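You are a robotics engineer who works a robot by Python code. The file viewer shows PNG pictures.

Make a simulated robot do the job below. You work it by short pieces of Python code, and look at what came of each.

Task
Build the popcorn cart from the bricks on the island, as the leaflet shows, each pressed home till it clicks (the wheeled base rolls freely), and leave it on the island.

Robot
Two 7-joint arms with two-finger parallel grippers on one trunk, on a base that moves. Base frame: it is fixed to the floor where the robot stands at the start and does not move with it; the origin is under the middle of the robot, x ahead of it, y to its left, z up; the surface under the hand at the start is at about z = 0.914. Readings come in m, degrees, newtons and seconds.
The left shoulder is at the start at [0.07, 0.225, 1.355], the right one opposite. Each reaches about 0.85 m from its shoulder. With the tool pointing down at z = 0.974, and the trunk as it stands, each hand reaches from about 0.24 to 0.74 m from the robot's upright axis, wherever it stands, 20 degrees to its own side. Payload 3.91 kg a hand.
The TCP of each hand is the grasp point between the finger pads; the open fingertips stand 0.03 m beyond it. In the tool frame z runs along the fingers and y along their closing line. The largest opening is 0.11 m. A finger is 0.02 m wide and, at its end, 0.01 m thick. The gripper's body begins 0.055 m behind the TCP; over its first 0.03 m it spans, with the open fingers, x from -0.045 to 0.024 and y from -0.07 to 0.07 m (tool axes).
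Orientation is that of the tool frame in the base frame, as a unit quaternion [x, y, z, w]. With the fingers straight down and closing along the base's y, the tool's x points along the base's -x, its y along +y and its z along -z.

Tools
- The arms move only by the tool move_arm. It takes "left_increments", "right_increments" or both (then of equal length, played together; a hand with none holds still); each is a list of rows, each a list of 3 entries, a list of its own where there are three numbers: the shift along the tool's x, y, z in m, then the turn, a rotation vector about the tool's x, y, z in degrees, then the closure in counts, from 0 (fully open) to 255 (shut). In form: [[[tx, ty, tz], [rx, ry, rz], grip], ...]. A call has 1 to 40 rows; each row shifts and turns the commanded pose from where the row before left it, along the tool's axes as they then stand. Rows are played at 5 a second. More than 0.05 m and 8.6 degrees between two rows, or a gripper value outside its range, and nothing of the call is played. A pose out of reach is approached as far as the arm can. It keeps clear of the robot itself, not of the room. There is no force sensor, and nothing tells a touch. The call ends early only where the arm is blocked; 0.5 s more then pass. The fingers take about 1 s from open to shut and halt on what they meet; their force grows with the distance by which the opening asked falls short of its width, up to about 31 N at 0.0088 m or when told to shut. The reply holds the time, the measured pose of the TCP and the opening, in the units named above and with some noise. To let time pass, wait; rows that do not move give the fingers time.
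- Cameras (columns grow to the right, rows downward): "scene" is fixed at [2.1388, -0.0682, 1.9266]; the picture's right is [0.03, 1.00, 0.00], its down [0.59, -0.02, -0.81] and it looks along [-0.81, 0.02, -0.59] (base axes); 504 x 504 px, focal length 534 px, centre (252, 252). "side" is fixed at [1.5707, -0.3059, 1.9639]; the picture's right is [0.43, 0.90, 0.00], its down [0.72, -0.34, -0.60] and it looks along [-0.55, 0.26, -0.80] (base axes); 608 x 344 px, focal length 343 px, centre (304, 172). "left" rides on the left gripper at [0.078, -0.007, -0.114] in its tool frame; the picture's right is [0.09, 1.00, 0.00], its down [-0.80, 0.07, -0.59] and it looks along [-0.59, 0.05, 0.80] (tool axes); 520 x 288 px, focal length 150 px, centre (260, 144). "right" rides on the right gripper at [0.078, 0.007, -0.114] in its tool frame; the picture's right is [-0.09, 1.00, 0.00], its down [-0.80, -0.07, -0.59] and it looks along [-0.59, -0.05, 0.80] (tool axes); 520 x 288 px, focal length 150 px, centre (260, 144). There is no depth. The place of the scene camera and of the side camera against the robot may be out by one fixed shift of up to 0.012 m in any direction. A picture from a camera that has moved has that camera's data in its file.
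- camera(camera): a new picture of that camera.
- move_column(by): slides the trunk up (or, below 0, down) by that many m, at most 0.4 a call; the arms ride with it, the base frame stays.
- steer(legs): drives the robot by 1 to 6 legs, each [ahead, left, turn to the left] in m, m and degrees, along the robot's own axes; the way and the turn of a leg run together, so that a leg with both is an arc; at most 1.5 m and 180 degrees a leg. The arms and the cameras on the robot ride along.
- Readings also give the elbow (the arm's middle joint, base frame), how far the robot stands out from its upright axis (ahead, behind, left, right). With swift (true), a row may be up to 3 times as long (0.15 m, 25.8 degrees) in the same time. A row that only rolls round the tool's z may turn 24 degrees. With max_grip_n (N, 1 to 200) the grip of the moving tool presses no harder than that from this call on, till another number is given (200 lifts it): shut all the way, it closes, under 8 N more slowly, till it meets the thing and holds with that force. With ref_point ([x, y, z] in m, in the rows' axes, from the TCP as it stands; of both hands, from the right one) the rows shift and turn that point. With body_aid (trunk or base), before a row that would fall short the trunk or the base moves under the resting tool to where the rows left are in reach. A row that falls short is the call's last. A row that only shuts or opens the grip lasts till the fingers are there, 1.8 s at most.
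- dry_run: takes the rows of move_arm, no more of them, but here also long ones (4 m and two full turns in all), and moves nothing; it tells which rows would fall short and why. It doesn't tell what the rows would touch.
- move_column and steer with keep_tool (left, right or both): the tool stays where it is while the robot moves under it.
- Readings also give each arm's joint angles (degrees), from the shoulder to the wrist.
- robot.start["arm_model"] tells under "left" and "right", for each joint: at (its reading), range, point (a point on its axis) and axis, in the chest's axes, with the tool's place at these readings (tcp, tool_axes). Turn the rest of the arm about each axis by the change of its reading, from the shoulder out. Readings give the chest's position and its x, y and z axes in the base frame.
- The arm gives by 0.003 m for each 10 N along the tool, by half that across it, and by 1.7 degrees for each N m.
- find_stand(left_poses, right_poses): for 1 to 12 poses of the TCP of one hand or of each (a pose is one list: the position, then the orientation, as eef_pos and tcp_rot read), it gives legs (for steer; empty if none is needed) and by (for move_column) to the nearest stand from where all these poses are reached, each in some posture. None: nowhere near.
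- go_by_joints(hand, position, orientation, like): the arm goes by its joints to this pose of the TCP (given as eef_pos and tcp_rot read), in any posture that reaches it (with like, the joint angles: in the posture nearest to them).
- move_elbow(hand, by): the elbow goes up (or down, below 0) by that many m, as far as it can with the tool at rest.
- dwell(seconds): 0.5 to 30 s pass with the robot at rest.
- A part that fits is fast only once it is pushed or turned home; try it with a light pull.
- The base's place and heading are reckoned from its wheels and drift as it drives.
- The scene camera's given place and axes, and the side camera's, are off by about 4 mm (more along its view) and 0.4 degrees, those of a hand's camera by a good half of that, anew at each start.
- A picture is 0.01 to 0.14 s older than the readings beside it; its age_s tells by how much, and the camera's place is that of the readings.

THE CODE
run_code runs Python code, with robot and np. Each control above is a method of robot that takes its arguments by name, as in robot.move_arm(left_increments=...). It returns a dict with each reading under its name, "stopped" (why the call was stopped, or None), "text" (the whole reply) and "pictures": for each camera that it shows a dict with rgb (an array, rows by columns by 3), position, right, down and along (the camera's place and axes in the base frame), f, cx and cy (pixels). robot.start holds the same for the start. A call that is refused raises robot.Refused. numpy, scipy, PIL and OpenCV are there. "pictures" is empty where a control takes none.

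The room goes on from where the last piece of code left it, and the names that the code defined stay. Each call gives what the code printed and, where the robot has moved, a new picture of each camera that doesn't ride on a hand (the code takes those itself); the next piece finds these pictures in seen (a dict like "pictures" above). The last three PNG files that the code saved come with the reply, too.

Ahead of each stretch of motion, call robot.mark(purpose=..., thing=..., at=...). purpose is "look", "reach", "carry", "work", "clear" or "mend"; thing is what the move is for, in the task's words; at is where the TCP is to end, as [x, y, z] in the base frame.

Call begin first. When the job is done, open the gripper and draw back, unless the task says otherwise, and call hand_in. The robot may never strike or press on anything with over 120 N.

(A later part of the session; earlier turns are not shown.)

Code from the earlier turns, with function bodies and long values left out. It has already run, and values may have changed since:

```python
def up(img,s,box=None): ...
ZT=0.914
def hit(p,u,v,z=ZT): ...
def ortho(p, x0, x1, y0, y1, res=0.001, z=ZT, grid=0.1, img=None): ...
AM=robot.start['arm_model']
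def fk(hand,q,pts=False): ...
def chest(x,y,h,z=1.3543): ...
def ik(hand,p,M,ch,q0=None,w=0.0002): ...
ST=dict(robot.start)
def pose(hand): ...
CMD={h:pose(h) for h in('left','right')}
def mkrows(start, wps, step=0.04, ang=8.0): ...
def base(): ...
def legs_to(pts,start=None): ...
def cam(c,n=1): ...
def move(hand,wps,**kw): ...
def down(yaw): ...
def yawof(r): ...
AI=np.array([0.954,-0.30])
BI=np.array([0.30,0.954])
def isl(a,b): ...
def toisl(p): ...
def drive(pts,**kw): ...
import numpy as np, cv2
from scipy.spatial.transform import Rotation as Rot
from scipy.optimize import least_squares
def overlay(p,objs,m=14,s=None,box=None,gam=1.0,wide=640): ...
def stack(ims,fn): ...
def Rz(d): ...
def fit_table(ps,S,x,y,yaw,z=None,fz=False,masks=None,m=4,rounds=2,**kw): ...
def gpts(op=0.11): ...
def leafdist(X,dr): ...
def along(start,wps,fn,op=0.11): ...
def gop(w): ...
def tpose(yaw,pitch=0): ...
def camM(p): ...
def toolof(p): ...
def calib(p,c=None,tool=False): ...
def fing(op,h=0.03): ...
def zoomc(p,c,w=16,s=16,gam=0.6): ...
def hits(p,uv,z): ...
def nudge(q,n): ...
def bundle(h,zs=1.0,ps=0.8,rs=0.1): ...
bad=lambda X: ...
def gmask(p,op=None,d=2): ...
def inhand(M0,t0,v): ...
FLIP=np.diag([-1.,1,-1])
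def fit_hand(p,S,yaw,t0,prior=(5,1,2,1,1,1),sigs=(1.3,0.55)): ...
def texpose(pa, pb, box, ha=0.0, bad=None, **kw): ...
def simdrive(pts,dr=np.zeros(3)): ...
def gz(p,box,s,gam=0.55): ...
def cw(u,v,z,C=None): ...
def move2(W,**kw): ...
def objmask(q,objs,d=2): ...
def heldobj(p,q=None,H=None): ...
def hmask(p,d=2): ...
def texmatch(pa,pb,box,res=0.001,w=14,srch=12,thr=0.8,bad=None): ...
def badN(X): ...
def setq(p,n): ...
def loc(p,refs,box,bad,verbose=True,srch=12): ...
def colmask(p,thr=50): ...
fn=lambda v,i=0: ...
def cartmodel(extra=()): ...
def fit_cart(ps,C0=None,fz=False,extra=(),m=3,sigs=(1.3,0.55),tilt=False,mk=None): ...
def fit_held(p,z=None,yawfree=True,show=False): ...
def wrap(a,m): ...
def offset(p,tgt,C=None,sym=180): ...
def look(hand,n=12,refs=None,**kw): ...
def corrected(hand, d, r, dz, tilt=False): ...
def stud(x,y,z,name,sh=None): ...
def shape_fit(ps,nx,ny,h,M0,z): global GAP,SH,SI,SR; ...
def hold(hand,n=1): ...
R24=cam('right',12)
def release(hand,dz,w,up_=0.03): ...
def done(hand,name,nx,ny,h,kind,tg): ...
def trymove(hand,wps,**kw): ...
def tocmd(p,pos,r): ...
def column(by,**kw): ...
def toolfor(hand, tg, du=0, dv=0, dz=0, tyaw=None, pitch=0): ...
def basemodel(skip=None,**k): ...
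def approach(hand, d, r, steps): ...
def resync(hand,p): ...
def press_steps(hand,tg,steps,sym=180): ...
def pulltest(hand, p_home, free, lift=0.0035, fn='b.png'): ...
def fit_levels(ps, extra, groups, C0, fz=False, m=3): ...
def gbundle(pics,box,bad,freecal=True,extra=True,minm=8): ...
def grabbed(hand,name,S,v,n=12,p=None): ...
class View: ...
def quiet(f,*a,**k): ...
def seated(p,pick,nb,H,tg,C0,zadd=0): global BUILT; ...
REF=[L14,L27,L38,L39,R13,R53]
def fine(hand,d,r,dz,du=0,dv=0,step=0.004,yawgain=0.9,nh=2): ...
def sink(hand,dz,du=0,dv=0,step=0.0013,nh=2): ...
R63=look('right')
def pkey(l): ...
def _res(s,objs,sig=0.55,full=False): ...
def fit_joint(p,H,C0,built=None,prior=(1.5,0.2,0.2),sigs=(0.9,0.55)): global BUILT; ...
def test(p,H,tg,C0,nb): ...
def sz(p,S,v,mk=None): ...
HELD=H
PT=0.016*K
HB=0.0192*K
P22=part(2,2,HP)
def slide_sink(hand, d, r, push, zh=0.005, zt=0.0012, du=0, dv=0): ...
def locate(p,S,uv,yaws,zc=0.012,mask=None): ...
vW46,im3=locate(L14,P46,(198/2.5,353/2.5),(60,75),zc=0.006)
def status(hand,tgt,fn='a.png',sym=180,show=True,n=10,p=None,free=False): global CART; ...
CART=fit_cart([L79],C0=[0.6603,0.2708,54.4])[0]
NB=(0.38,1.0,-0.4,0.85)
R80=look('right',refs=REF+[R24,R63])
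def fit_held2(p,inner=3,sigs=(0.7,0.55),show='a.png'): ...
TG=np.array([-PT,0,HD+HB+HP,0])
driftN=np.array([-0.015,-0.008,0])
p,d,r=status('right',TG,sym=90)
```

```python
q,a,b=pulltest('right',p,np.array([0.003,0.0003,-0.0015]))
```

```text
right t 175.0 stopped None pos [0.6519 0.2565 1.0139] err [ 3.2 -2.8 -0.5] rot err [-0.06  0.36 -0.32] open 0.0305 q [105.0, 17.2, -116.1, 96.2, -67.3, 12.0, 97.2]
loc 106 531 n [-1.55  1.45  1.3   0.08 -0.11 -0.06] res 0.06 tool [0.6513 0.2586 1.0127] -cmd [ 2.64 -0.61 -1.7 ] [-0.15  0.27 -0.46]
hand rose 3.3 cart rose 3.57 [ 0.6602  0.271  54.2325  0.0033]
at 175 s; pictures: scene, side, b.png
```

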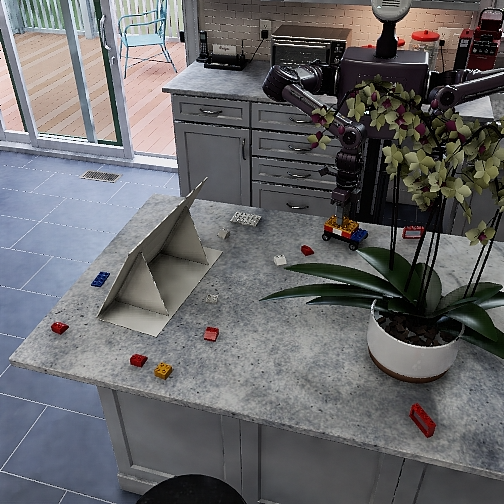

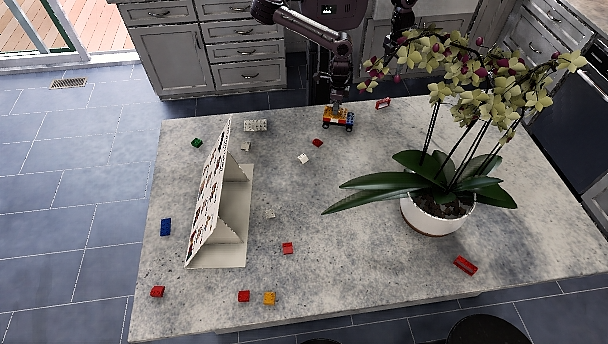

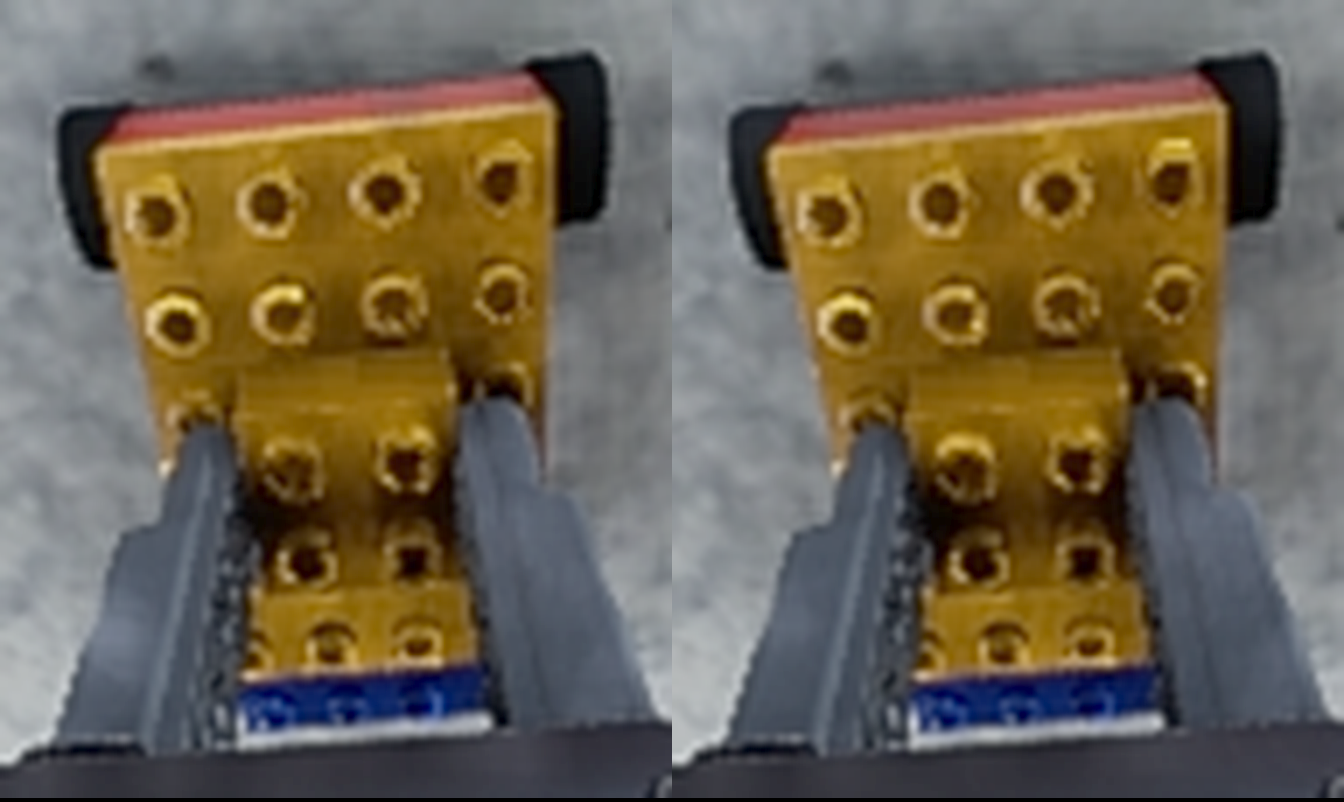

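```python
print(robot.camera(camera='side')['text'][:1800])
for k in('point','axis','range','at'): print(k,np.round(AM['right'][k],3).tolist())
print(AM['right']['tcp'],AI,BI)
for nm,xy in dict(W22p=(0.955,-0.158),cart=CART[:2],WINa=(0.655,0.5),base=base()[:2],W46=vW46[:2]).items(): print(nm,toisl(np.array(xy)-driftN[:2]))
sd=cam('side',8);sc=cam('scene',8)
stack([np.hstack([ortho(x,0.88,1.06,-0.24,-0.06,0.0003,z=ZT+0.006) for x in(sd,sc)])],'a.png')
```

```text
taken
point [[0.065, -0.154, 0.001], [0.065, -0.224, 0.001], [0.064, -0.281, 0.07], [0.08, -0.41, 0.237], [0.338, -0.289, 0.218], [0.374, -0.336, 0.172], [0.374, -0.336, 0.117]]
axis [[0.0, -1.0, 0.001], [-1.0, 0.0, -0.018], [-0.014, -0.634, 0.773], [-0.303, 0.74, 0.601], [0.366, -0.492, 0.79], [0.799, 0.601, 0.005], [0.007, -0.0, -1.0]]
range [[-66.0, 170.0], [-23.0, 147.0], [-147.0, 147.0], [2.0, 144.0], [-84.0, 84.0], [-115.0, 115.0], [-172.0, 172.0]]
at [0.8, 140.6, 16.99, 113.38, -78.13, 51.92, 126.96]
[0.3753, -0.3359, -0.0182] [ 0.954 -0.3  ] [0.3   0.954]
W22p [0.5308 0.429 ]
cart [0.1208 0.7511]
WINa [0.0472 0.9667]
base [-0.352   0.7813]
W46 [0.0897 0.3984]
at 175 s; pictures: a.png
```

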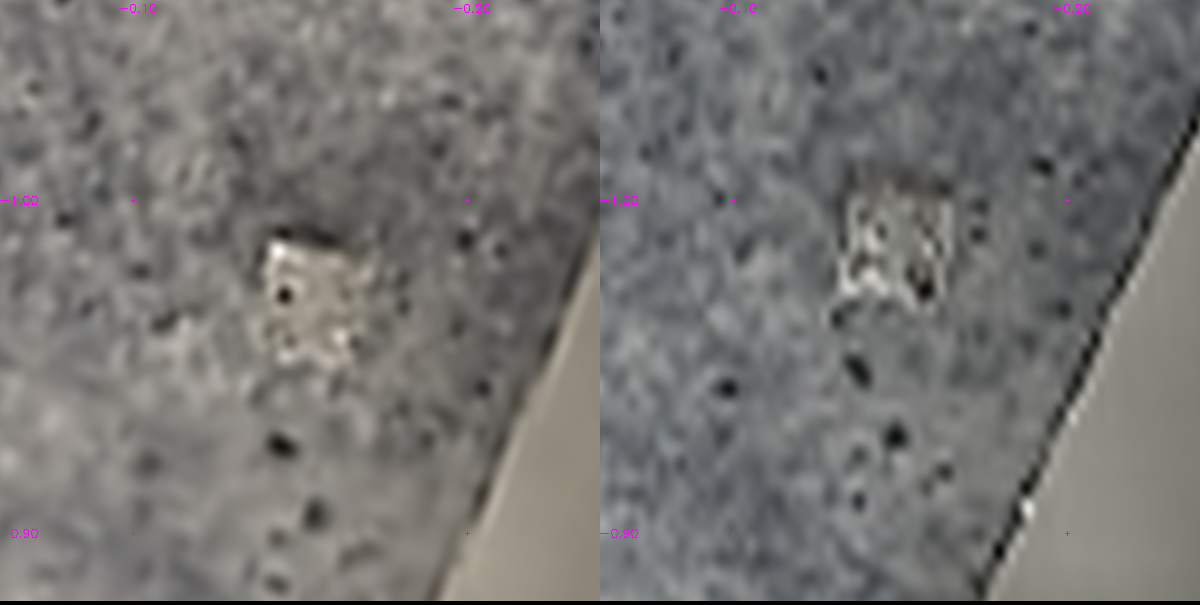

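```python
for k in ST:
    if 'stands out' in k or 'trunk' in k or 'chest' in k or 'elbow' in k: print(k,ST[k])
Pw=np.array([0.972,-0.153,0.945])
def shoulder(hand,ch): return ch[0]+ch[1]@np.array(AM[hand]['point'][1])
def margin(hand,q):
    rg=np.array(AM[hand]['range']);return np.minimum(q-rg[:,0],rg[:,1]-q)
qR=np.array(ST['right_joint angles']);qL=np.array(ST['left_joint angles']);print(qR,qL)
# max reach
from scipy.optimize import minimize
for q4 in (2,10,20,30,40):
    q=np.array(AM['right']['at'],float);q[3]=q4;_,_,pp=fk('right',q,True);print(q4,np.linalg.norm(pp[5]-pp[1]))
res=[]
for a in (-0.28,):
  for b in (0.40,0.50):
    for h in (20,35,50):
      for cz in (1.18,1.25):
        xy=isl(a,b);ch=chest(xy[0],xy[1],h,cz)
        for yw in (82,172,262,-8):
            best=None
            for q0 in (qR,[60,60,-90,40,-30,70,yw-h],[20,90,-40,30,-30,70,90],[60,70,0,30,0,-70,0]):
                q,e,er=ik('right',Pw,down(yw).as_matrix(),ch,q0)
                if best is None or e+er/500<best[1]+best[2]/500-1e-4: best=(q,e,er)
            if best[1]<0.002: print(a,b,h,cz,yw,best[0].round(0),round(best[1],4),round(best[2],2),round(np.linalg.norm((Pw-shoulder('right',ch))[:2]),3))
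```

```text
left_elbow [0.5711, 0.8057, 1.4404]
right_elbow [0.4721, 0.058, 1.3824]
trunk travel left (down, up) [-0.809, 0.131]
stands out [0.53, 0.265, 0.525, 0.367]
chest position [0.2238, 0.4428, 1.3153]
chest axes [[0.9572, -0.2895, -0.0039], [0.2895, 0.9572, -0.0009], [0.004, -0.0003, 1.0]]
[ 105.    17.2 -116.1   96.2  -67.3   12.    97.2] [ 130.9   51.4 -122.   133.   -74.7   18.4   97.1]
2 0.60556654186897
10 0.6061578326075968
20 0.6028061288946389
30 0.5949356336586471
40 0.5826090324600809
-0.28 0.4 20 1.18 82 [  65.   21.   13.   35.  -13. -102.  -74.] 0.0 0.0 0.639
-0.28 0.4 20 1.18 172 [ 80.  18.   3.  10.  47. -91. 144.] 0.0 0.0 0.639
-0.28 0.4 20 1.18 262 [ 83.  28.   1.   4. -46. -87. 137.] 0.0 0.0 0.639
-0.28 0.4 20 1.18 -8 [ 83.  28.   1.   4. -46. -87.  47.] 0.0 0.0 0.639
-0.28 0.4 20 1.25 82 [ 76.  26.   0.   4. -35. -80. -53.] 0.0 0.0 0.639
-0.28 0.4 20 1.25 172 [ 64.  19.   8.  26.  19. -92. 169.] 0.0 0.0 0.639
-0.28 0.4 20 1.25 262 [ 76.  26.   0.   4. -35. -80. 127.] 0.0 0.0 0.639
-0.28 0.4 20 1.25 -8 [ 76.  26.   0.   4. -35. -80.  37.] 0.0 0.0 0.639
-0.28 0.4 35 1.18 82 [ 101.   44. -144.   21.  -79.   46.   21.] 0.0 0.0 0.599
-0.28 0.4 35 1.18 172 [ 101.   44. -144.   21.  -80.   46.  -69.] 0.0 0.0 0.599
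-0.28 0.4 35 1.18 262 [ 101.   44. -144.   22.  -79.   46. -159.] 0.0 0.0 0.599
-0.28 0.4 35 1.18 -8 [ 101.   44. -144.   21.  -80.   46.  111.] 0.0 0.0 0.599
-0.28 0.4 35 1.25 82 [  92.   45. -137.   22.  -71.   42.   26.] 0.0 0.0 0.599
-0.28 0.4 35 1.25 172 [  92.   45. -137.   22.  -71.   42.  -64.] 0.0 0.0 0.599
-0.28 0.4 35 1.25 262 [  94.   46. -140.   26.  -69.   43. -150.] 0.0 0.0 0.599
-0.28 0.4 35 1.25 -8 [  91.   44. -135.   19.  -73.   42.  114.] 0.0 0.0 0.599
-0.28 0.4 50 1.18 82 [-45. 109.  14.  42. -77.  33.  24.] 0.0 0.0 0.578
-0.28 0.4 50 1.18 172 [-39. 111.   1.  47. -71.  39. -60.] 0.0 0.0 0.578
-0.28 0.4 50 1.18 262 [ -40.  111.    3.   46.  -72.   38. -151.] 0.0 0.0 0.578
-0.28 0.4 50 1.18 -8 [-39. 112.   0.  47. -70.  39. 120.] 0.0 0.0 0.578
-0.28 0.4 50 1.25 82 [ 103.   76. -128.   37.  -76.   23.   20.] 0.0 0.0 0.578
-0.28 0.4 50 1.25 172 [ 104.   76. -131.   37.  -76.   24.  -69.] 0.0 0.0 0.578
-0.28 0.4 50 1.25 262 [ 103.   76. -130.   37.  -76.   23. -159.] 0.0 0.0 0.578
-0.28 0.4 50 1.25 -8 [ 103.   76. -129.   37.  -76.   23.  111.] 0.0 0.0 0.578
-0.28 0.5 20 1.18 82 [  57.   27.   22.   45.  -16. -107.  -81.] 0.0 0.0 0.621
-0.28 0.5 20 1.18 172 [ 83.  25.   7.   4.  64. -86. 118.] 0.0 0.0 0.621
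-0.28 0.5 20 1.18 262 [ 82.  38.   1.   4. -64. -86. 145.] 0.0 0.0 0.621
-0.28 0.5 20 1.18 -8 [  56.   27.   16.   47.    4. -107.   -7.] 0.0 0.0 0.621
-0.28 0.5 20 1.25 82 [ 75.  37.  -3.   4. -56. -76. -42.] 0.0 0.0 0.621
-0.28 0.5 20 1.25 172 [ 77.  25.  17.   4.  56. -76. 125.] 0.0 0.0 0.621
-0.28 0.5 20 1.25 262 [ 75.  37.  -3.   4. -56. -76. 138.] 0.0 0.0 0.621
-0.28 0.5 20 1.25 -8 [ 75.  37.  -3.   4. -56. -76.  48.] 0.0 0.0 0.621
-0.28 0.5 35 1.18 82 [ 110.   59. -142.   31.  -80.   35.   14.] 0.0 0.0 0.589
-0.28 0.5 35 1.18 172 [ 111.   59. -145.   33.  -79.   36.  -75.] 0.0 0.0 0.589
-0.28 0.5 35 1.18 262 [ 111.   59. -144.   32.  -79.   36. -165.] 0.0 0.0 0.589
-0.28 0.5 35 1.18 -8 [ 109.   59. -140.   30.  -81.   34.  103.] 0.0 0.0 0.589
-0.28 0.5 35 1.25 82 [ 100.   60. -139.   34.  -70.   36.   21.] 0.0 0.0 0.589
-0.28 0.5 35 1.25 172 [ 103.   60. -145.   37.  -66.   38.  -66.] 0.0 0.0 0.589
-0.28 0.5 35 1.25 262 [  99.   60. -137.   33.  -71.   35. -160.] 0.0 0.0 0.589
-0.28 0.5 35 1.25 -8 [  94.   60. -127.   28.  -75.   30.  104.] 0.0 0.0 0.589
-0.28 0.5 50 1.18 82 [-18. 102. -11.  40. -80.  29.  11.] 0.0 0.0 0.579
-0.28 0.5 50 1.18 172 [-16. 103. -15.  41. -78.  32. -77.] 0.0 0.0 0.579
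-0.28 0.5 50 1.18 262 [ -15.  105.  -21.   44.  -75.   36. -164.] 0.0 0.0 0.579
-0.28 0.5 50 1.18 -8 [-17. 103. -13.  40. -80.  30. 102.] 0.0 0.0 0.579
-0.28 0.5 50 1.25 82 [  93.   86. -110.   32.  -81.   15.    5.] 0.0 0.0 0.579
-0.28 0.5 50 1.25 172 [  90.   86. -107.   31.  -81.   14.  -85.] 0.0 0.0 0.579
-0.28 0.5 50 1.25 262 [ -29.   99.  -11.   44.  -66.   34. -160.] 0.0 0.0 0.579
-0.28 0.5 50 1.25 -8 [  94.   86. -112.   32.  -81.   15.   95.] 0.0 0.0 0.579
at 175 s; pictures: none, as the robot has not moved
```

```python
for uv in((200,96),(280,88),(380,82),(470,72)): print(toisl(hit(sd,uv[0],uv[1],0)))
for yw in(82,172,262,-8):
    print(yw,round(leafdist(down(yw).apply(gpts(0.06))+Pw,np.zeros(3)),3))
def iks(hand,P,yw,ch,q0,pitch=0):
    q,e,er=ik(hand,P,tpose(yw,pitch).as_matrix(),ch,q0);return q,f"{q.round(0)} e={e*1000:.1f} {er:.1f} m={margin(hand,q).min():.0f}"
for (a,b,h,cz) in((-0.285,0.5,45,1.315),(-0.285,0.5,45,1.27),(-0.285,0.47,45,1.25),(-0.285,0.52,40,1.25)):
    xy=isl(a,b);ch=chest(xy[0],xy[1],h,cz);print(a,b,h,cz)
    for yw in(172,-8): print('  W22p',yw,iks('right',Pw,yw,ch,[100,70,-130,37,-70,25,111 if yw<0 else -69])[1])
    for yw in(54.3,144.3): print('  cart',yw,iks('right',cw(-PT,0,0.11)-driftN,yw,ch,qR)[1])
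    for yw in(0,90,180): print('  WINa',yw,iks('right',np.array([0.67,0.508,0.96]),yw,ch,qR)[1])
```

```text
[-1.2661 -0.1152]
[-1.2785  0.5796]
[-1.2395  1.4765]
[-1.2674  2.3382]
82 0.017
172 0.028
262 0.049
-8 0.028
-0.285 0.5 45 1.315
  W22p 172 [  86.   73. -132.   32.  -61.   36.  -68.] e=0.0 0.0 m=15
  W22p -8 [  86.   73. -132.   32.  -61.   36.  112.] e=0.0 0.0 m=15
  cart 54.3 [ 113.   57. -123.  122.  -72.    3.  142.] e=0.0 0.0 m=12
  cart 144.3 [ 115.   57. -126.  122.  -71.    4.   53.] e=0.0 0.0 m=13
  WINa 0 [ 78.  14. -88.  56. -82.  -5. 170.] e=5.5 7.7 m=2
  WINa 90 [  94.   10. -118.   66.  -66.   15.  103.] e=0.0 0.0 m=18
  WINa 180 [  98.    9. -125.   68.  -60.   20.   17.] e=0.0 0.0 m=22
-0.285 0.5 45 1.27
  W22p 172 [  98.   75. -133.   33.  -71.   30.  -75.] e=0.0 0.0 m=13
  W22p -8 [  98.   75. -133.   33.  -71.   30.  105.] e=0.0 0.0 m=13
  cart 54.3 [ 123.   57. -125.  124.  -75.   11.  144.] e=0.0 0.0 m=9
  cart 144.3 [ 123.   57. -126.  124.  -74.   11.   54.] e=0.0 0.0 m=10
  WINa 0 [ 89.  12. -99.  57. -82.  11. 170.] e=7.3 11.6 m=2
  WINa 90 [ 100.   11. -118.   70.  -69.   18.  104.] e=0.0 0.0 m=15
  WINa 180 [ 106.    8. -129.   73.  -59.   25.   21.] e=0.0 0.0 m=18
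-0.285 0.47 45 1.25
  W22p 172 [ 102.   73. -132.   33.  -75.   27.  -74.] e=0.0 0.0 m=9
  W22p -8 [ 102.   73. -132.   34.  -75.   27.  106.] e=0.0 0.0 m=9
  cart 54.3 [ 123.   52. -122.  119.  -76.   15.  144.] e=0.0 0.0 m=8
  cart 144.3 [ 125.   51. -125.  119.  -74.   15.   54.] e=0.0 0.0 m=10
  WINa 0 [  94.    2. -109.   43.  -82.   21.  170.] e=5.8 8.2 m=2
  WINa 90 [ 101.    5. -120.   59.  -70.   24.  101.] e=0.0 0.0 m=14
  WINa 180 [ 104.    4. -125.   61.  -65.   28.   14.] e=0.0 0.0 m=19
-0.285 0.52 40 1.25
  W22p 172 [  99.   69. -135.   30.  -73.   32.  -77.] e=0.0 0.0 m=11
  W22p -8 [  99.   69. -134.   30.  -73.   32.  103.] e=0.0 0.0 m=11
  cart 54.3 [ 123.   53. -121.  124.  -76.   14.  143.] e=0.0 0.0 m=8
  cart 144.3 [ 125.   52. -124.  124.  -74.   15.   53.] e=0.0 0.0 m=10
  WINa 0 [  93.    6. -104.   56.  -82.   18.  170.] e=7.4 12.3 m=2
  WINa 90 [ 101.    7. -115.   70.  -71.   19.  103.] e=0.0 0.0 m=13
  WINa 180 [ 106.    5. -124.   73.  -63.   25.   18.] e=0.0 0.0 m=21
at 175 s; pictures: none, as the robot has not moved
```

```python
def armpts(hand,q,ch):
    p,M,pp=fk(hand,q,True);P_=[ch[0]+ch[1]@x for x in pp+[p]];X=[]
    for a,b in zip(P_[1:-1],P_[2:]): X.append(np.linspace(a,b,12))
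    return np.vstack(X),np.array(P_)
for (a,b,h,cz) in((-0.285,0.5,45,1.315),(-0.285,0.54,45,1.315),(-0.285,0.54,45,1.28)):
    xy=isl(a,b);ch=chest(xy[0],xy[1],h,cz)
    q,s=iks('right',Pw,-8,ch,[100,70,-130,37,-70,25,111]);X,P_=armpts('right',q,ch)
    print(s,'arm axis to leaflet',round(leafdist(X[:-12],np.zeros(3)),3));print(np.c_[[toisl(x) for x in P_],P_[:,2]].round(3).tolist())
N2=np.r_[isl(-0.29,0.53)+driftN[:2],45];print(N2,legs_to([N2]));simdrive([N2],driftN)
```

```text
[  86.   73. -132.   32.  -61.   36.  112.] e=0.0 0.0 m=15 arm axis to leaflet 0.121
[[-0.112, 0.492, 1.316], [-0.05, 0.46, 1.316], [0.038, 0.443, 1.314], [0.247, 0.418, 1.296], [0.51, 0.464, 1.196], [0.534, 0.427, 1.135], [0.534, 0.427, 1.08], [0.534, 0.427, 0.945]]
[  86.   76. -135.   31.  -59.   39.  110.] e=0.0 0.0 m=12 arm axis to leaflet 0.121
[[-0.112, 0.532, 1.316], [-0.05, 0.5, 1.316], [0.037, 0.479, 1.314], [0.245, 0.443, 1.295], [0.51, 0.468, 1.193], [0.534, 0.427, 1.135], [0.534, 0.427, 1.08], [0.534, 0.427, 0.945]]
[  94.   77. -134.   30.  -68.   34.  102.] e=0.0 0.0 m=13 arm axis to leaflet 0.121
[[-0.112, 0.532, 1.281], [-0.05, 0.5, 1.281], [0.037, 0.477, 1.282], [0.244, 0.438, 1.273], [0.518, 0.466, 1.197], [0.534, 0.427, 1.135], [0.534, 0.427, 1.08], [0.534, 0.427, 0.945]]
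[ 0.2023  0.1846 45.    ] [[-0.0822134502689038, -0.2591335728103591, 62.0]]
leaflet, counter-to-axis, cabinet-to-base, stool legs-to-base
[[0.348 0.29  0.025 0.888]]
at 175 s; pictures: none, as the robot has not moved
```

```python
robot.mark(purpose='clear',thing='yellow 2x2 brick',at=(CMD['right'][0]+[0,0,0.04]).tolist())
move('right',release('right',0.0035,0.056,0.045))
done('right','yellow 2x2',2,2,HB,'box',TG)
R90=look('right');v,e,o=fit_cart([R90]);CART=v[:3].copy();print(CART,e)
stack([overlay(R90['q'],o,gam=0.7,m=6,wide=600)],'a.png')
```

```text
right t 177.4 stopped None pos [0.6529 0.2579 1.0546] err [ 4.2 -1.4 -1.3] rot err [-0.06  0.36 -0.32] open 0.0565 q [109.7, 18.1, -114.1, 97.7, -70.1, 16.3, 97.6]
loc 109 605 n [-1.39  0.   -0.49  0.06 -0.12 -0.01] res 0.05 tool [0.6517 0.2582 1.0535] -cmd [ 2.98 -1.03 -2.47] [-0.17  0.36 -0.49]
[ 0.6607  0.2704 54.2477] 9.310294708403937
at 177 s; pictures: scene, side, a.png
```

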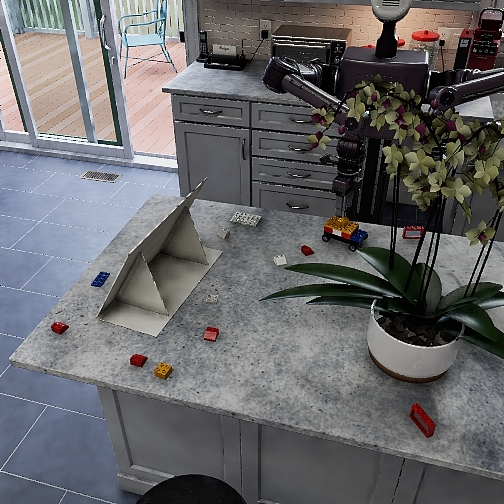

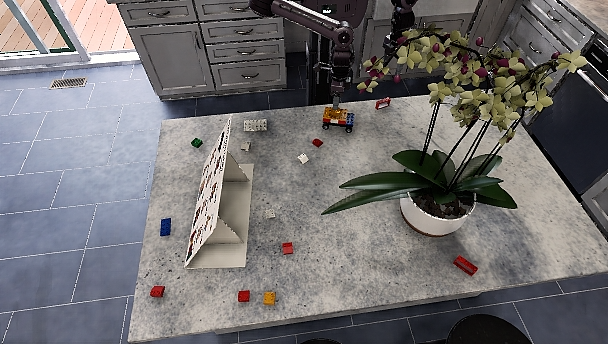

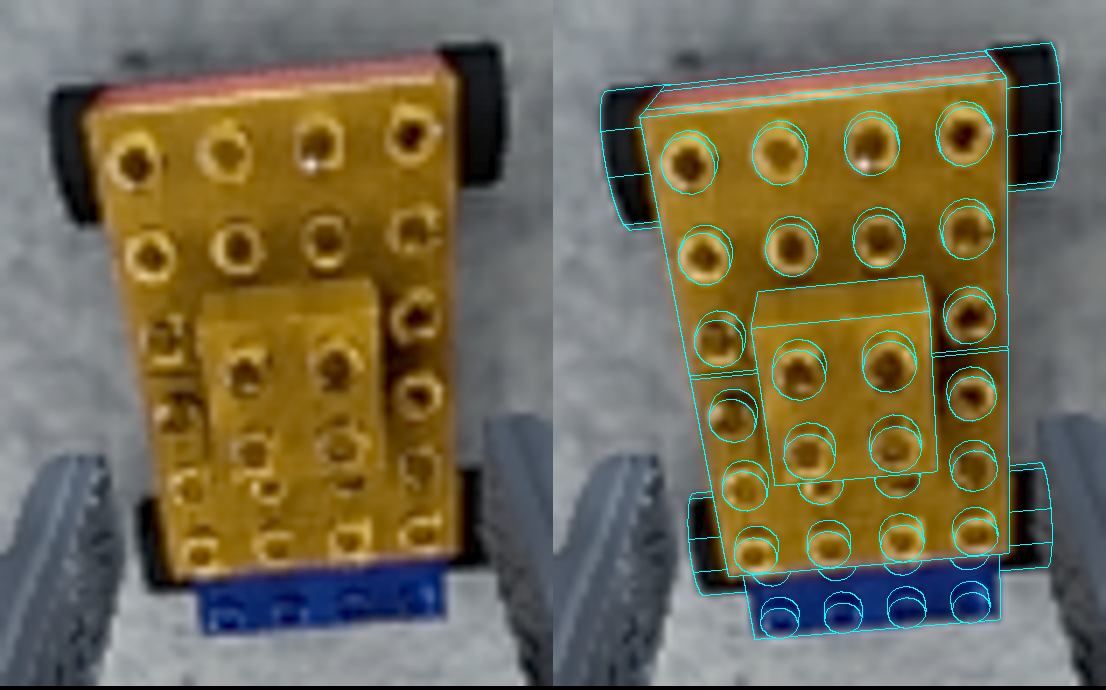

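```python
print([k for k in ST])
DR=np.zeros(3)
def _tp(p,D): 
    p=np.array(p,float);return Rz(D[2])@p+[D[0],D[1],0]
def xform(r,D):
    for k in list(r):
        if k.endswith('_eef_pos') or k.endswith('_elbow') or k=='chest position': r[k]=_tp(r[k],D).round(5).tolist()
        elif k.endswith('_tcp_rot'): r[k]=(Rot.from_euler('z',D[2],degrees=True)*Rot.from_quat(r[k])).as_quat().tolist()
        elif k=='robot x, y, heading': b=r[k];r[k]=np.r_[_tp([b[0],b[1],0],D)[:2],b[2]+D[2]].tolist()
        elif k=='chest axes': r[k]=(np.array(r[k])@Rz(D[2]).T).tolist()
    for c,p in (r.get('pictures') or {}).items():
        if c in('left','right'):
            p['position']=_tp(p['position'],D)
            for a in('right','down','along'): p[a]=Rz(D[2])@np.array(p[a])
    return r
def upd(r):
    xform(r,DR)
    for k,v in r.items():
        if k not in('pictures','text'): ST[k]=v
    return r
def shiftframe(D):
    global DR
    DR=np.r_[_tp([DR[0],DR[1],0],D)[:2],DR[2]+D[2]];xform(ST,D)
    for h in CMD: CMD[h]=(_tp(CMD[h][0],D),Rot.from_euler('z',D[2],degrees=True)*CMD[h][1])
def retie(hand,refs=None,box=None,bd=None,srch=45,n=6):
    refs=REF if refs is None else refs;box=NB if box is None else box;bd=badN if bd is None else bd
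    p=cam(hand,n)
    if HELD.get(hand): p['xm']=hmask(p,4)
    A=[];B=[];big=(box[0]-0.04,box[1]+0.04,box[2]-0.04,box[3]+0.04)
    for r in refs:
        m=texmatch(r,p,big,bad=bd,thr=0.75,srch=srch)
        if len(m): A.append(hits(r['q'],m[:,:2],ZT)[:,:2]);B.append(hits(calib(p),m[:,2:],ZT)[:,:2])
    A=np.vstack(A);B=np.vstack(B);c=B.mean(0);best=None
    for th in np.arange(-5,5.1,0.5):
        d=A-((B-c)@Rz(th)[:2,:2].T+c);k=(np.linalg.norm(d[:,None]-d[None],axis=2)<0.002).sum(1);i=k.argmax()
        if best is None or k[i]>best[0]: best=(k[i],th,d[i])
    f=lambda v:((B-c)@Rz(v[2])[:2,:2].T+c+v[:2]-A).ravel()/0.001
    v=least_squares(f,np.r_[best[2],best[1]],loss='cauchy',x_scale=[.001,.001,.3]).x
    print('retie',len(A),'inliers',best[0],'shift',(v[:2]*1000).round(1),'turn',round(v[2],2))
    if best[0]>=12: shiftframe(np.r_[c+v[:2]-Rz(v[2])[:2,:2]@c,v[2]])
    return v
robot.mark(purpose='reach',thing='white 2x2 plate',at=[0.957,-0.161,0.945])
drive([N2],keep_tool='right')
print(base(),pose('right')[0],yawof(pose('right')[1]),ST['right_joint angles'],ST['chest position'])
retie('right')
R91=look('right');v,e,o=fit_cart([R91]);print(v,e)
```

```text
['stopped', 'clock', 'left_eef_pos', 'left_tcp_rot', 'left_opening', 'left_joint angles', 'left_elbow', 'right_eef_pos', 'right_tcp_rot', 'right_opening', 'right_joint angles', 'right_elbow', 'trunk travel left (down, up)', 'robot x, y, heading', 'stands out', 'chest position', 'chest axes', 'taken', "right joints allow a turn about the tool's z of", "left joints allow a turn about the tool's z of", 'stopped in row 3 (left hand)']
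{'stopped': None, 'clock': 186.1, 'left_eef_pos': [0.3167, 0.5737, 1.1098], 'left_tcp_rot': [0.22295964795524972, 0.9748235728985133, 0.0019996380982533605, -0.0019996380982533605], 'left_opening': 0.0698, 'left_joint angles': [130.8, 51.3, -122.1, 132.8, -74.7, 18.3, 96.9], 'right_eef_pos': [0.649, 0.2443, 1.0534], 'right_tcp_rot': [-0.4508043933307348, 0.8926126901205015, 0.0029986988469893664, -0.0029986988469893664], 'right_opening': 0.0565, 'right_joint angles': [115.2, 67.0, -117.7, 128.0, -80.4, 5.1, 139.8], 'robot x, y, heading': [0.198, 0.1817, 44.1], 'chest position': [0.1996, 0.1829, 1.3159]}
[ 0.198   0.1817 44.1   ] [0.649  0.2443 1.0534] 53.59174143841938 [115.2, 67.0, -117.7, 128.0, -80.4, 5.1, 139.8] [0.1996, 0.1829, 1.3159]
retie 628 inliers 624 shift [-0.1 -2.9] turn -0.83
loc 111 626 n [-0.29 -0.07  0.02  0.04 -0.06  0.  ] res 0.06 tool [0.6489 0.245  1.0532] -cmd [-2.07  0.89 -0.25] [-0.11 -0.11  0.01]
[ 0.6608  0.2704 54.1895] 9.590717788876733
at 186 s; pictures: scene, side
```

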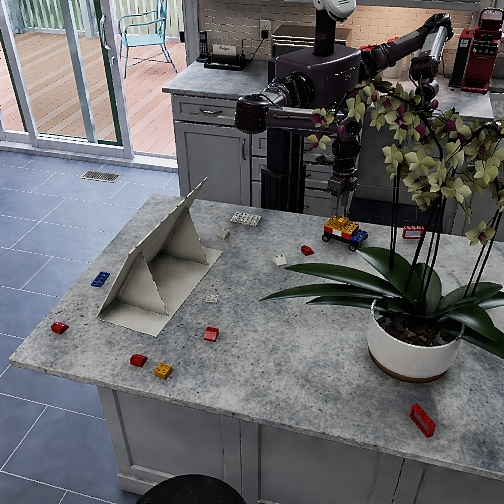

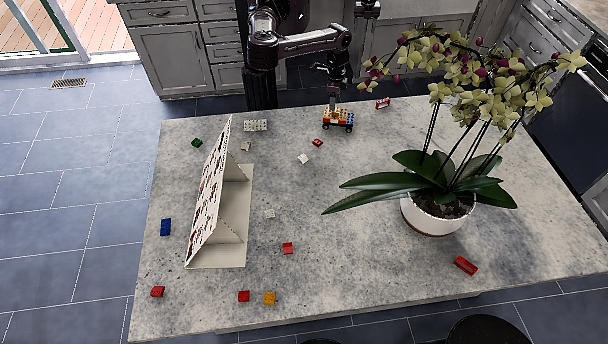

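```python
Pm=Pw+driftN;rr=down(-8);g=gop(0.056)
wps=[(np.r_[Pm[:2]+[-0.03,0.06],1.03],rr,g),(np.r_[Pm[:2],0.985],rr,g,0.03),(np.r_[Pm[:2],0.985],rr,g)]
print(along(CMD['right'],wps,lambda X:leafdist(X,driftN),0.06))
r=trymove('right',wps)
R92=cam('right',12);setq(R92,np.zeros(6));up(R92['rgb'],2.5).save('a.png');print(ST['right_elbow'],ST['chest position'])
```

```text
[np.float64(0.095), np.float64(0.041), np.float64(0.041)]
DRY right hand would fall short: row 4, 5, 6, 7, 8 (row 4: joint 3, 5 at its end (1 is at the shoulder); short by 0.033 m and 4.0 degrees; another posture of the arm reaches the last pose; with body_aid the robot looks for a place from which the rows are in reach)
[0.67558, -0.04054, 1.3664] [0.20075, 0.18926, 1.3159]
at 186 s; pictures: scene, side, a.png
```

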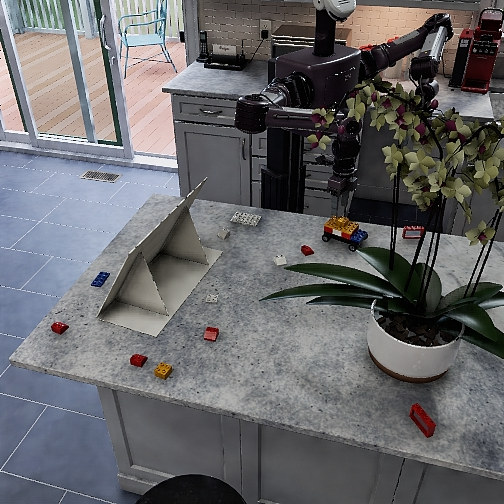

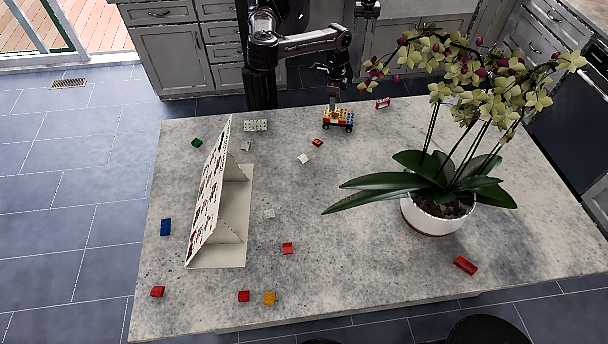

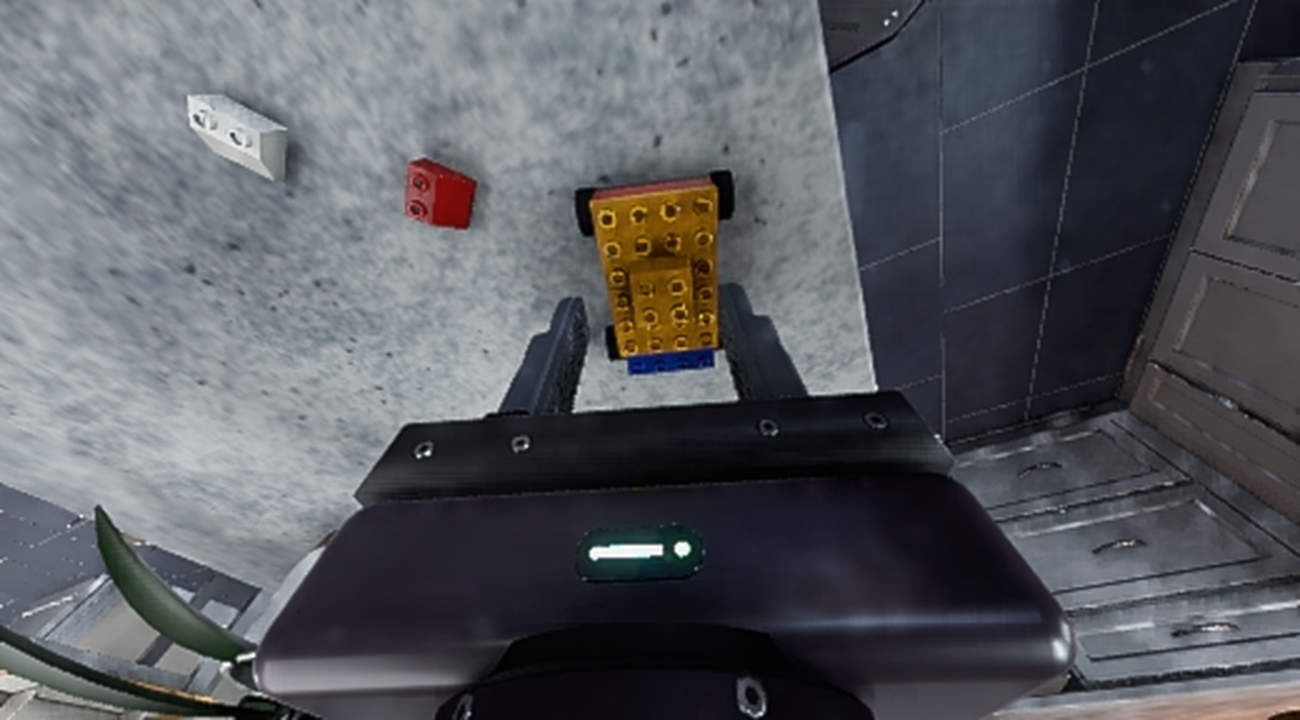

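```python
def mi(a,b,z): return np.r_[isl(a,b)+driftN[:2],z]
def dry(hand,wps): return robot.dry_run(**{hand+'_increments':mkrows(CMD[hand],wps)[:40]})['text']
print(toisl(CMD['right'][0][:2]-driftN[:2]),toisl(base()[:2]-driftN[:2]))
end=[(np.r_[Pm[:2],0.985],rr,g,0.03)]
for via in([(0.30,0.73,1.05,40),(0.45,0.58,1.03,10)],[(0.36,0.68,1.04,25)],[(0.33,0.66,1.02,25)],[(0.25,0.76,1.05,45),(0.40,0.66,1.03,20),(0.49,0.5,1.01,0)]):
    wps=[(mi(*v[:3]),down(v[3]),g) for v in via]+end
    print(via,dry('right',wps),along(CMD['right'],wps,lambda X:leafdist(X,driftN),0.06))
```

```text
[0.1201 0.7214] [-0.2941  0.5324]
[(0.3, 0.73, 1.05, 40), (0.45, 0.58, 1.03, 10)] every row is in reach [np.float64(0.292), np.float64(0.18), np.float64(0.041)]
[(0.36, 0.68, 1.04, 25)] every row is in reach [np.float64(0.254), np.float64(0.041)]
[(0.33, 0.66, 1.02, 25)] every row is in reach [np.float64(0.235), np.float64(0.041)]
[(0.25, 0.76, 1.05, 45), (0.4, 0.66, 1.03, 20), (0.49, 0.5, 1.01, 0)] every row is in reach [np.float64(0.322), np.float64(0.242), np.float64(0.113), np.float64(0.041)]
at 186 s; pictures: scene, side
```

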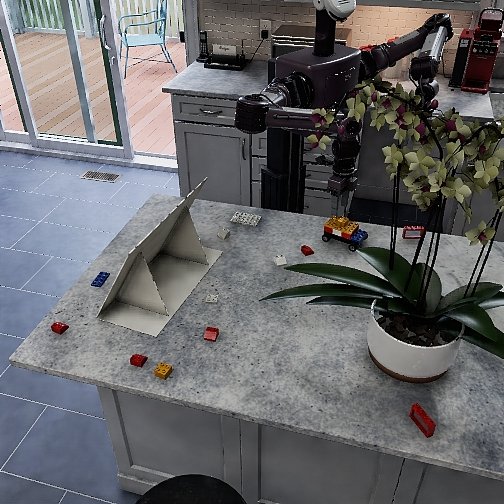

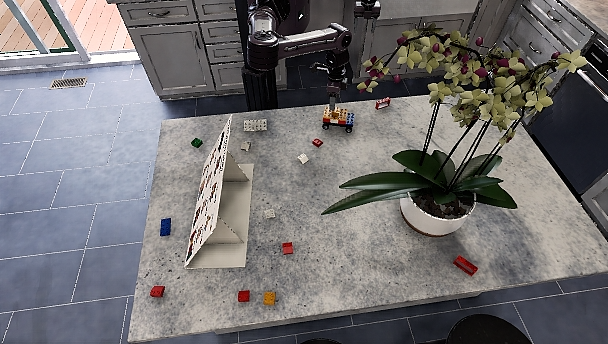

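```python
wps=[(mi(0.33,0.66,1.04),down(25),g),(np.r_[Pm[:2],0.985],rr,g,0.035),(np.r_[Pm[:2],0.985],rr,g)]
r=trymove('right',wps)
R92=cam('right',12);setq(R92,np.zeros(6));up(R92['rgb'],2.5).save('a.png');print(ST['right_elbow'],ST['chest position'])
```

```text
right t 189.9 stopped None pos [ 0.9531 -0.1585  0.9845] err [-3.9  2.5 -0.5] rot err [ 0.    0.   -0.17] open 0.0565 q [89.5, 71.1, -130.7, 24.2, -69.7, 36.8, 101.5]
[0.67513, -0.05753, 1.3006] [0.20233, 0.18753, 1.3183]
at 190 s; pictures: scene, side, a.png
```

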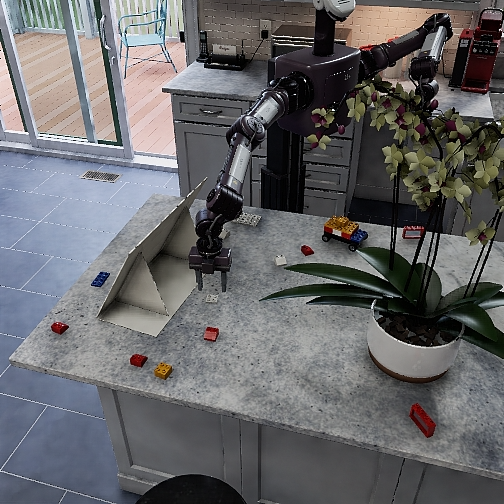

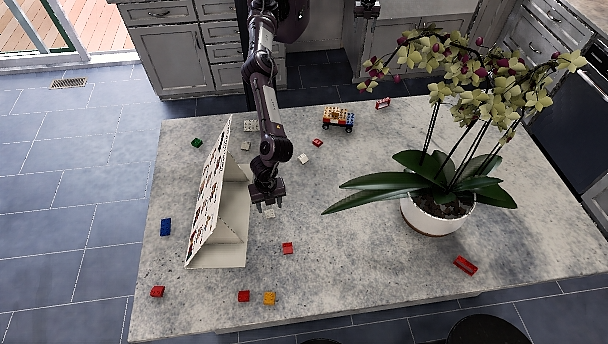

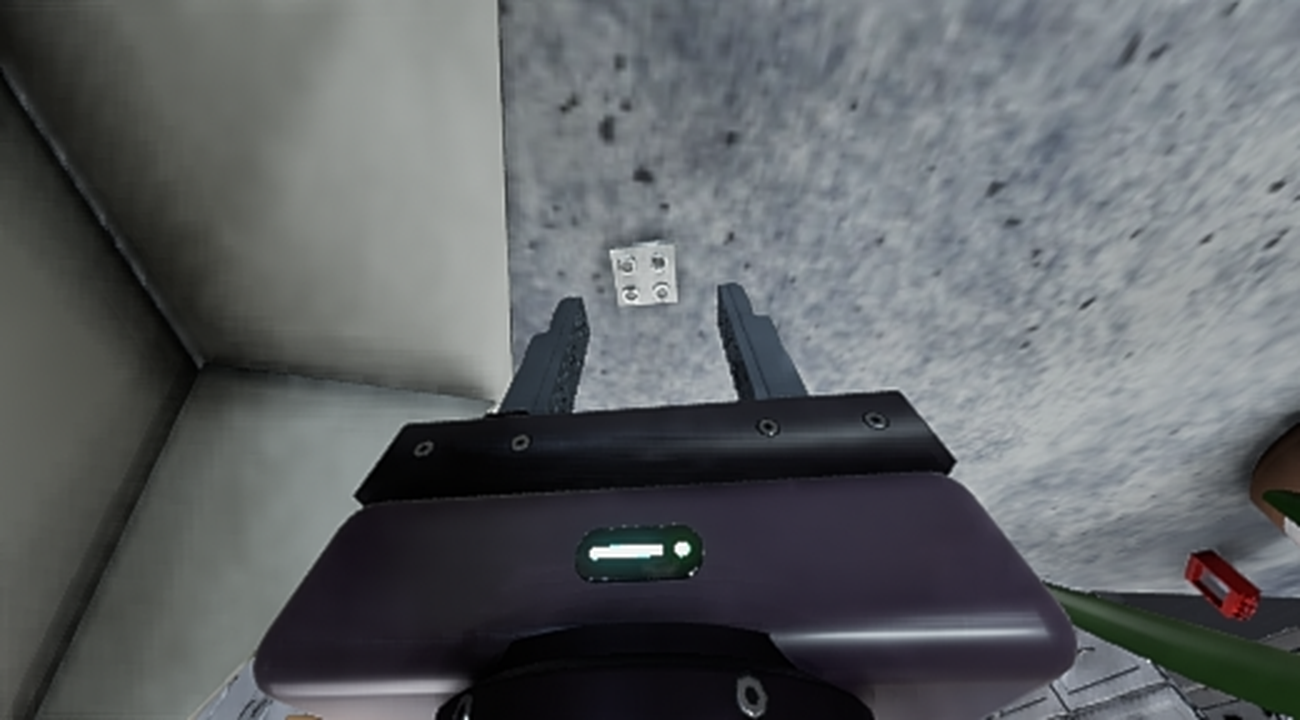

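```python
v,im=locate(R92,P22,(645/2.5,275/2.5),[-8],zc=0.006)
v2,e,o=fit_table([R92['q']],P22,v[0],v[1],v[2],fz=True,masks=[gmask(R92)]);print(v2,e,R92['tool'][0],yawof(Rot.from_matrix(R92['tool'][1])))
stack([overlay(R92['q'],o,wide=500)],'a.png')
print(NB)
for r_ in REF+[R24,R63,R80,R90,R91]:
    m=texmatch(r_,R92,(0.80,1.1,-0.22,0.1),thr=0.7);print(r_['id'],len(m))
```

```text
[(np.float64(12.0), [0.9528, -0.1611, -7.4013])]
[ 0.9527 -0.1611 -7.3324  0.9142] 11.870029944028998 [ 0.9549 -0.1582  0.9835] -8.109721444748345
(0.38, 1.0, -0.4, 0.85)
29 0
45 49
56 59
57 0
26 134
71 31
42 22
80 0
97 77
109 64
111 80
at 190 s; pictures: a.png
```

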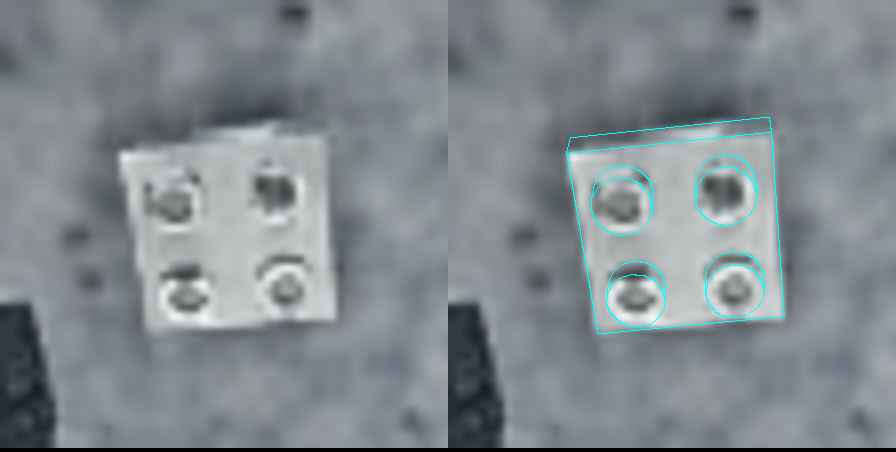

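```python
BX=(0.78,1.12,-0.24,0.12)
loc(R92,REF+[R24,R80,R90,R91],BX,badN)
v,e,o=fit_table([R92['q']],P22,v[0],v[1],v[2],masks=[gmask(R92)]);print(v,e)
v2,e,o=fit_table([R92['q']],P22,v[0],v[1],v[2],fz=True,masks=[gmask(R92)]);print(v2,e)
vW22=v
pc,rc=tocmd(R92,np.r_[v[:2],ZT+0.030+0.0035],down(v[2]));print(pc,yawof(rc))
wps=[(pc+[0,0,0.012],rc,g,0.015),(pc,rc,g,0.007),(pc,rc,g)]
print(along(CMD['right'],wps,lambda X:leafdist(X,driftN),0.06))
r=trymove('right',wps)
R93=cam('right',12);loc(R93,[R92],BX,badN)
v2,e,o=fit_table([R93['q']],P22,v[0],v[1],v[2],fz=True,masks=[gmask(R93)]);print(v2,e)
stack([overlay(R93['q'],o,m=30,wide=500)],'a.png')
```

```text
loc 113 578 n [-2.19  3.32  0.5   0.01 -0.05  0.16] res 0.16 tool [ 0.9527 -0.1549  0.984 ] -cmd [-4.29  6.11 -0.97] [-0.09 -0.06  0.06]
[ 0.9508 -0.1579 -7.1339] 12.017635286215425
[ 0.9507 -0.1578 -7.2071  0.9143] 11.97511049692294
[ 0.9551 -0.164   0.9485] -7.188975072868175
[np.float64(0.029), np.float64(0.025), np.float64(0.025)]
right t 192.2 stopped None pos [ 0.9505 -0.1603  0.9507] err [-4.7  3.6  2.2] rot err [-0.11  0.01 -0.29] open 0.0565 q [81.6, 71.0, -127.6, 25.4, -63.3, 38.5, 105.7]
loc 114 128 n [-0.43  3.83 -0.05  0.03  0.02  0.18] res 0.05 tool [ 0.9497 -0.1561  0.9497] -cmd [-5.46  7.83  1.23] [-0.15  0.02 -0.18]
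[ 0.9505 -0.1576 -7.1122  0.9144] 12.434163874597628
at 192 s; pictures: scene, side, a.png
```

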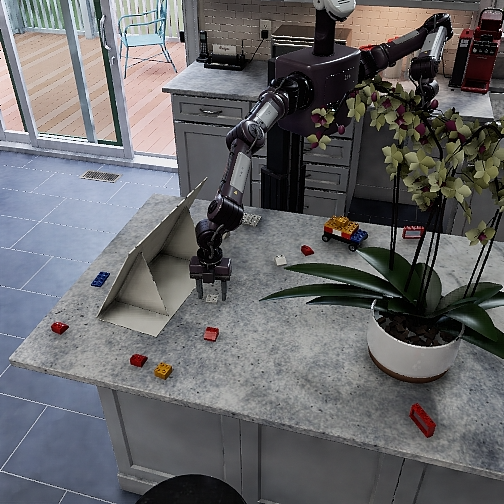

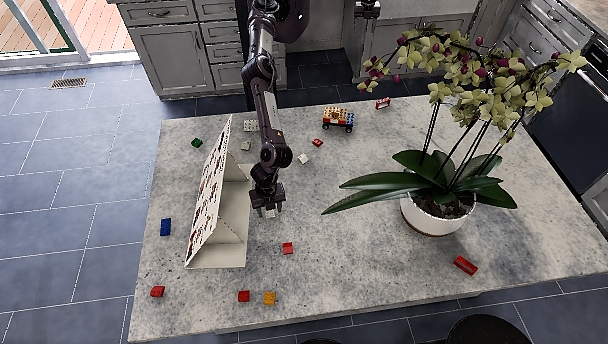

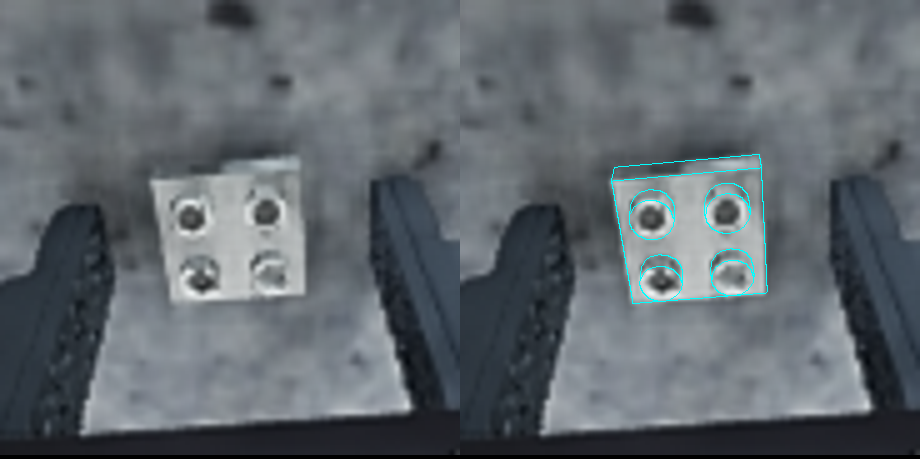

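```python
pc,rc=tocmd(R93,np.r_[v2[:2],ZT+0.030+0.0012],down(v2[2]))
r=trymove('right',[(pc,rc,gop(0.045),0.003),(pc,rc,gop(0.045)),(pc,rc,255)])
R94=cam('right',12);loc(R94,[R92],BX,badN)
pt,Mt=R94['tool'];t=Mt.T@(np.r_[v2[:2],ZT]-pt);print(t);t[1]=0
HELD['right']=dict(name='white 2x2 plate',S=P22,M=FLIP@Rz(0),t=t,pick=R94)
print(fit_held(R94));M_,t_=fit_held2(R94,inner=4)
```

```text
right t 193.7 stopped None pos [ 0.9509 -0.163   0.9463] err [-5.   2.4  2.3] rot err [-0.12 -0.11 -0.09] open 0.0309 q [79.4, 69.9, -128.3, 23.5, -61.4, 41.0, 106.3]
loc 115 121 n [-0.91  4.46  0.51  0.04 -0.08  0.2 ] res 0.05 tool [ 0.9512 -0.1593  0.9457] -cmd [-4.77  6.07  1.76] [-0.19 -0.2   0.01]
[0.001  0.0017 0.0317]
held t [-0.17  0.06 31.73] dyaw -0.23 rms 14.7
(array([[-1.    ,  0.0041,  0.    ],
       [ 0.0041,  1.    ,  0.    ],
       [ 0.    ,  0.    , -1.    ]]), array([-0.0002,  0.0001,  0.0317]))
held t [-0.4   0.13 31.73] dyaw -0.16 rms 11.3
at 194 s; pictures: scene, side, a.png
```

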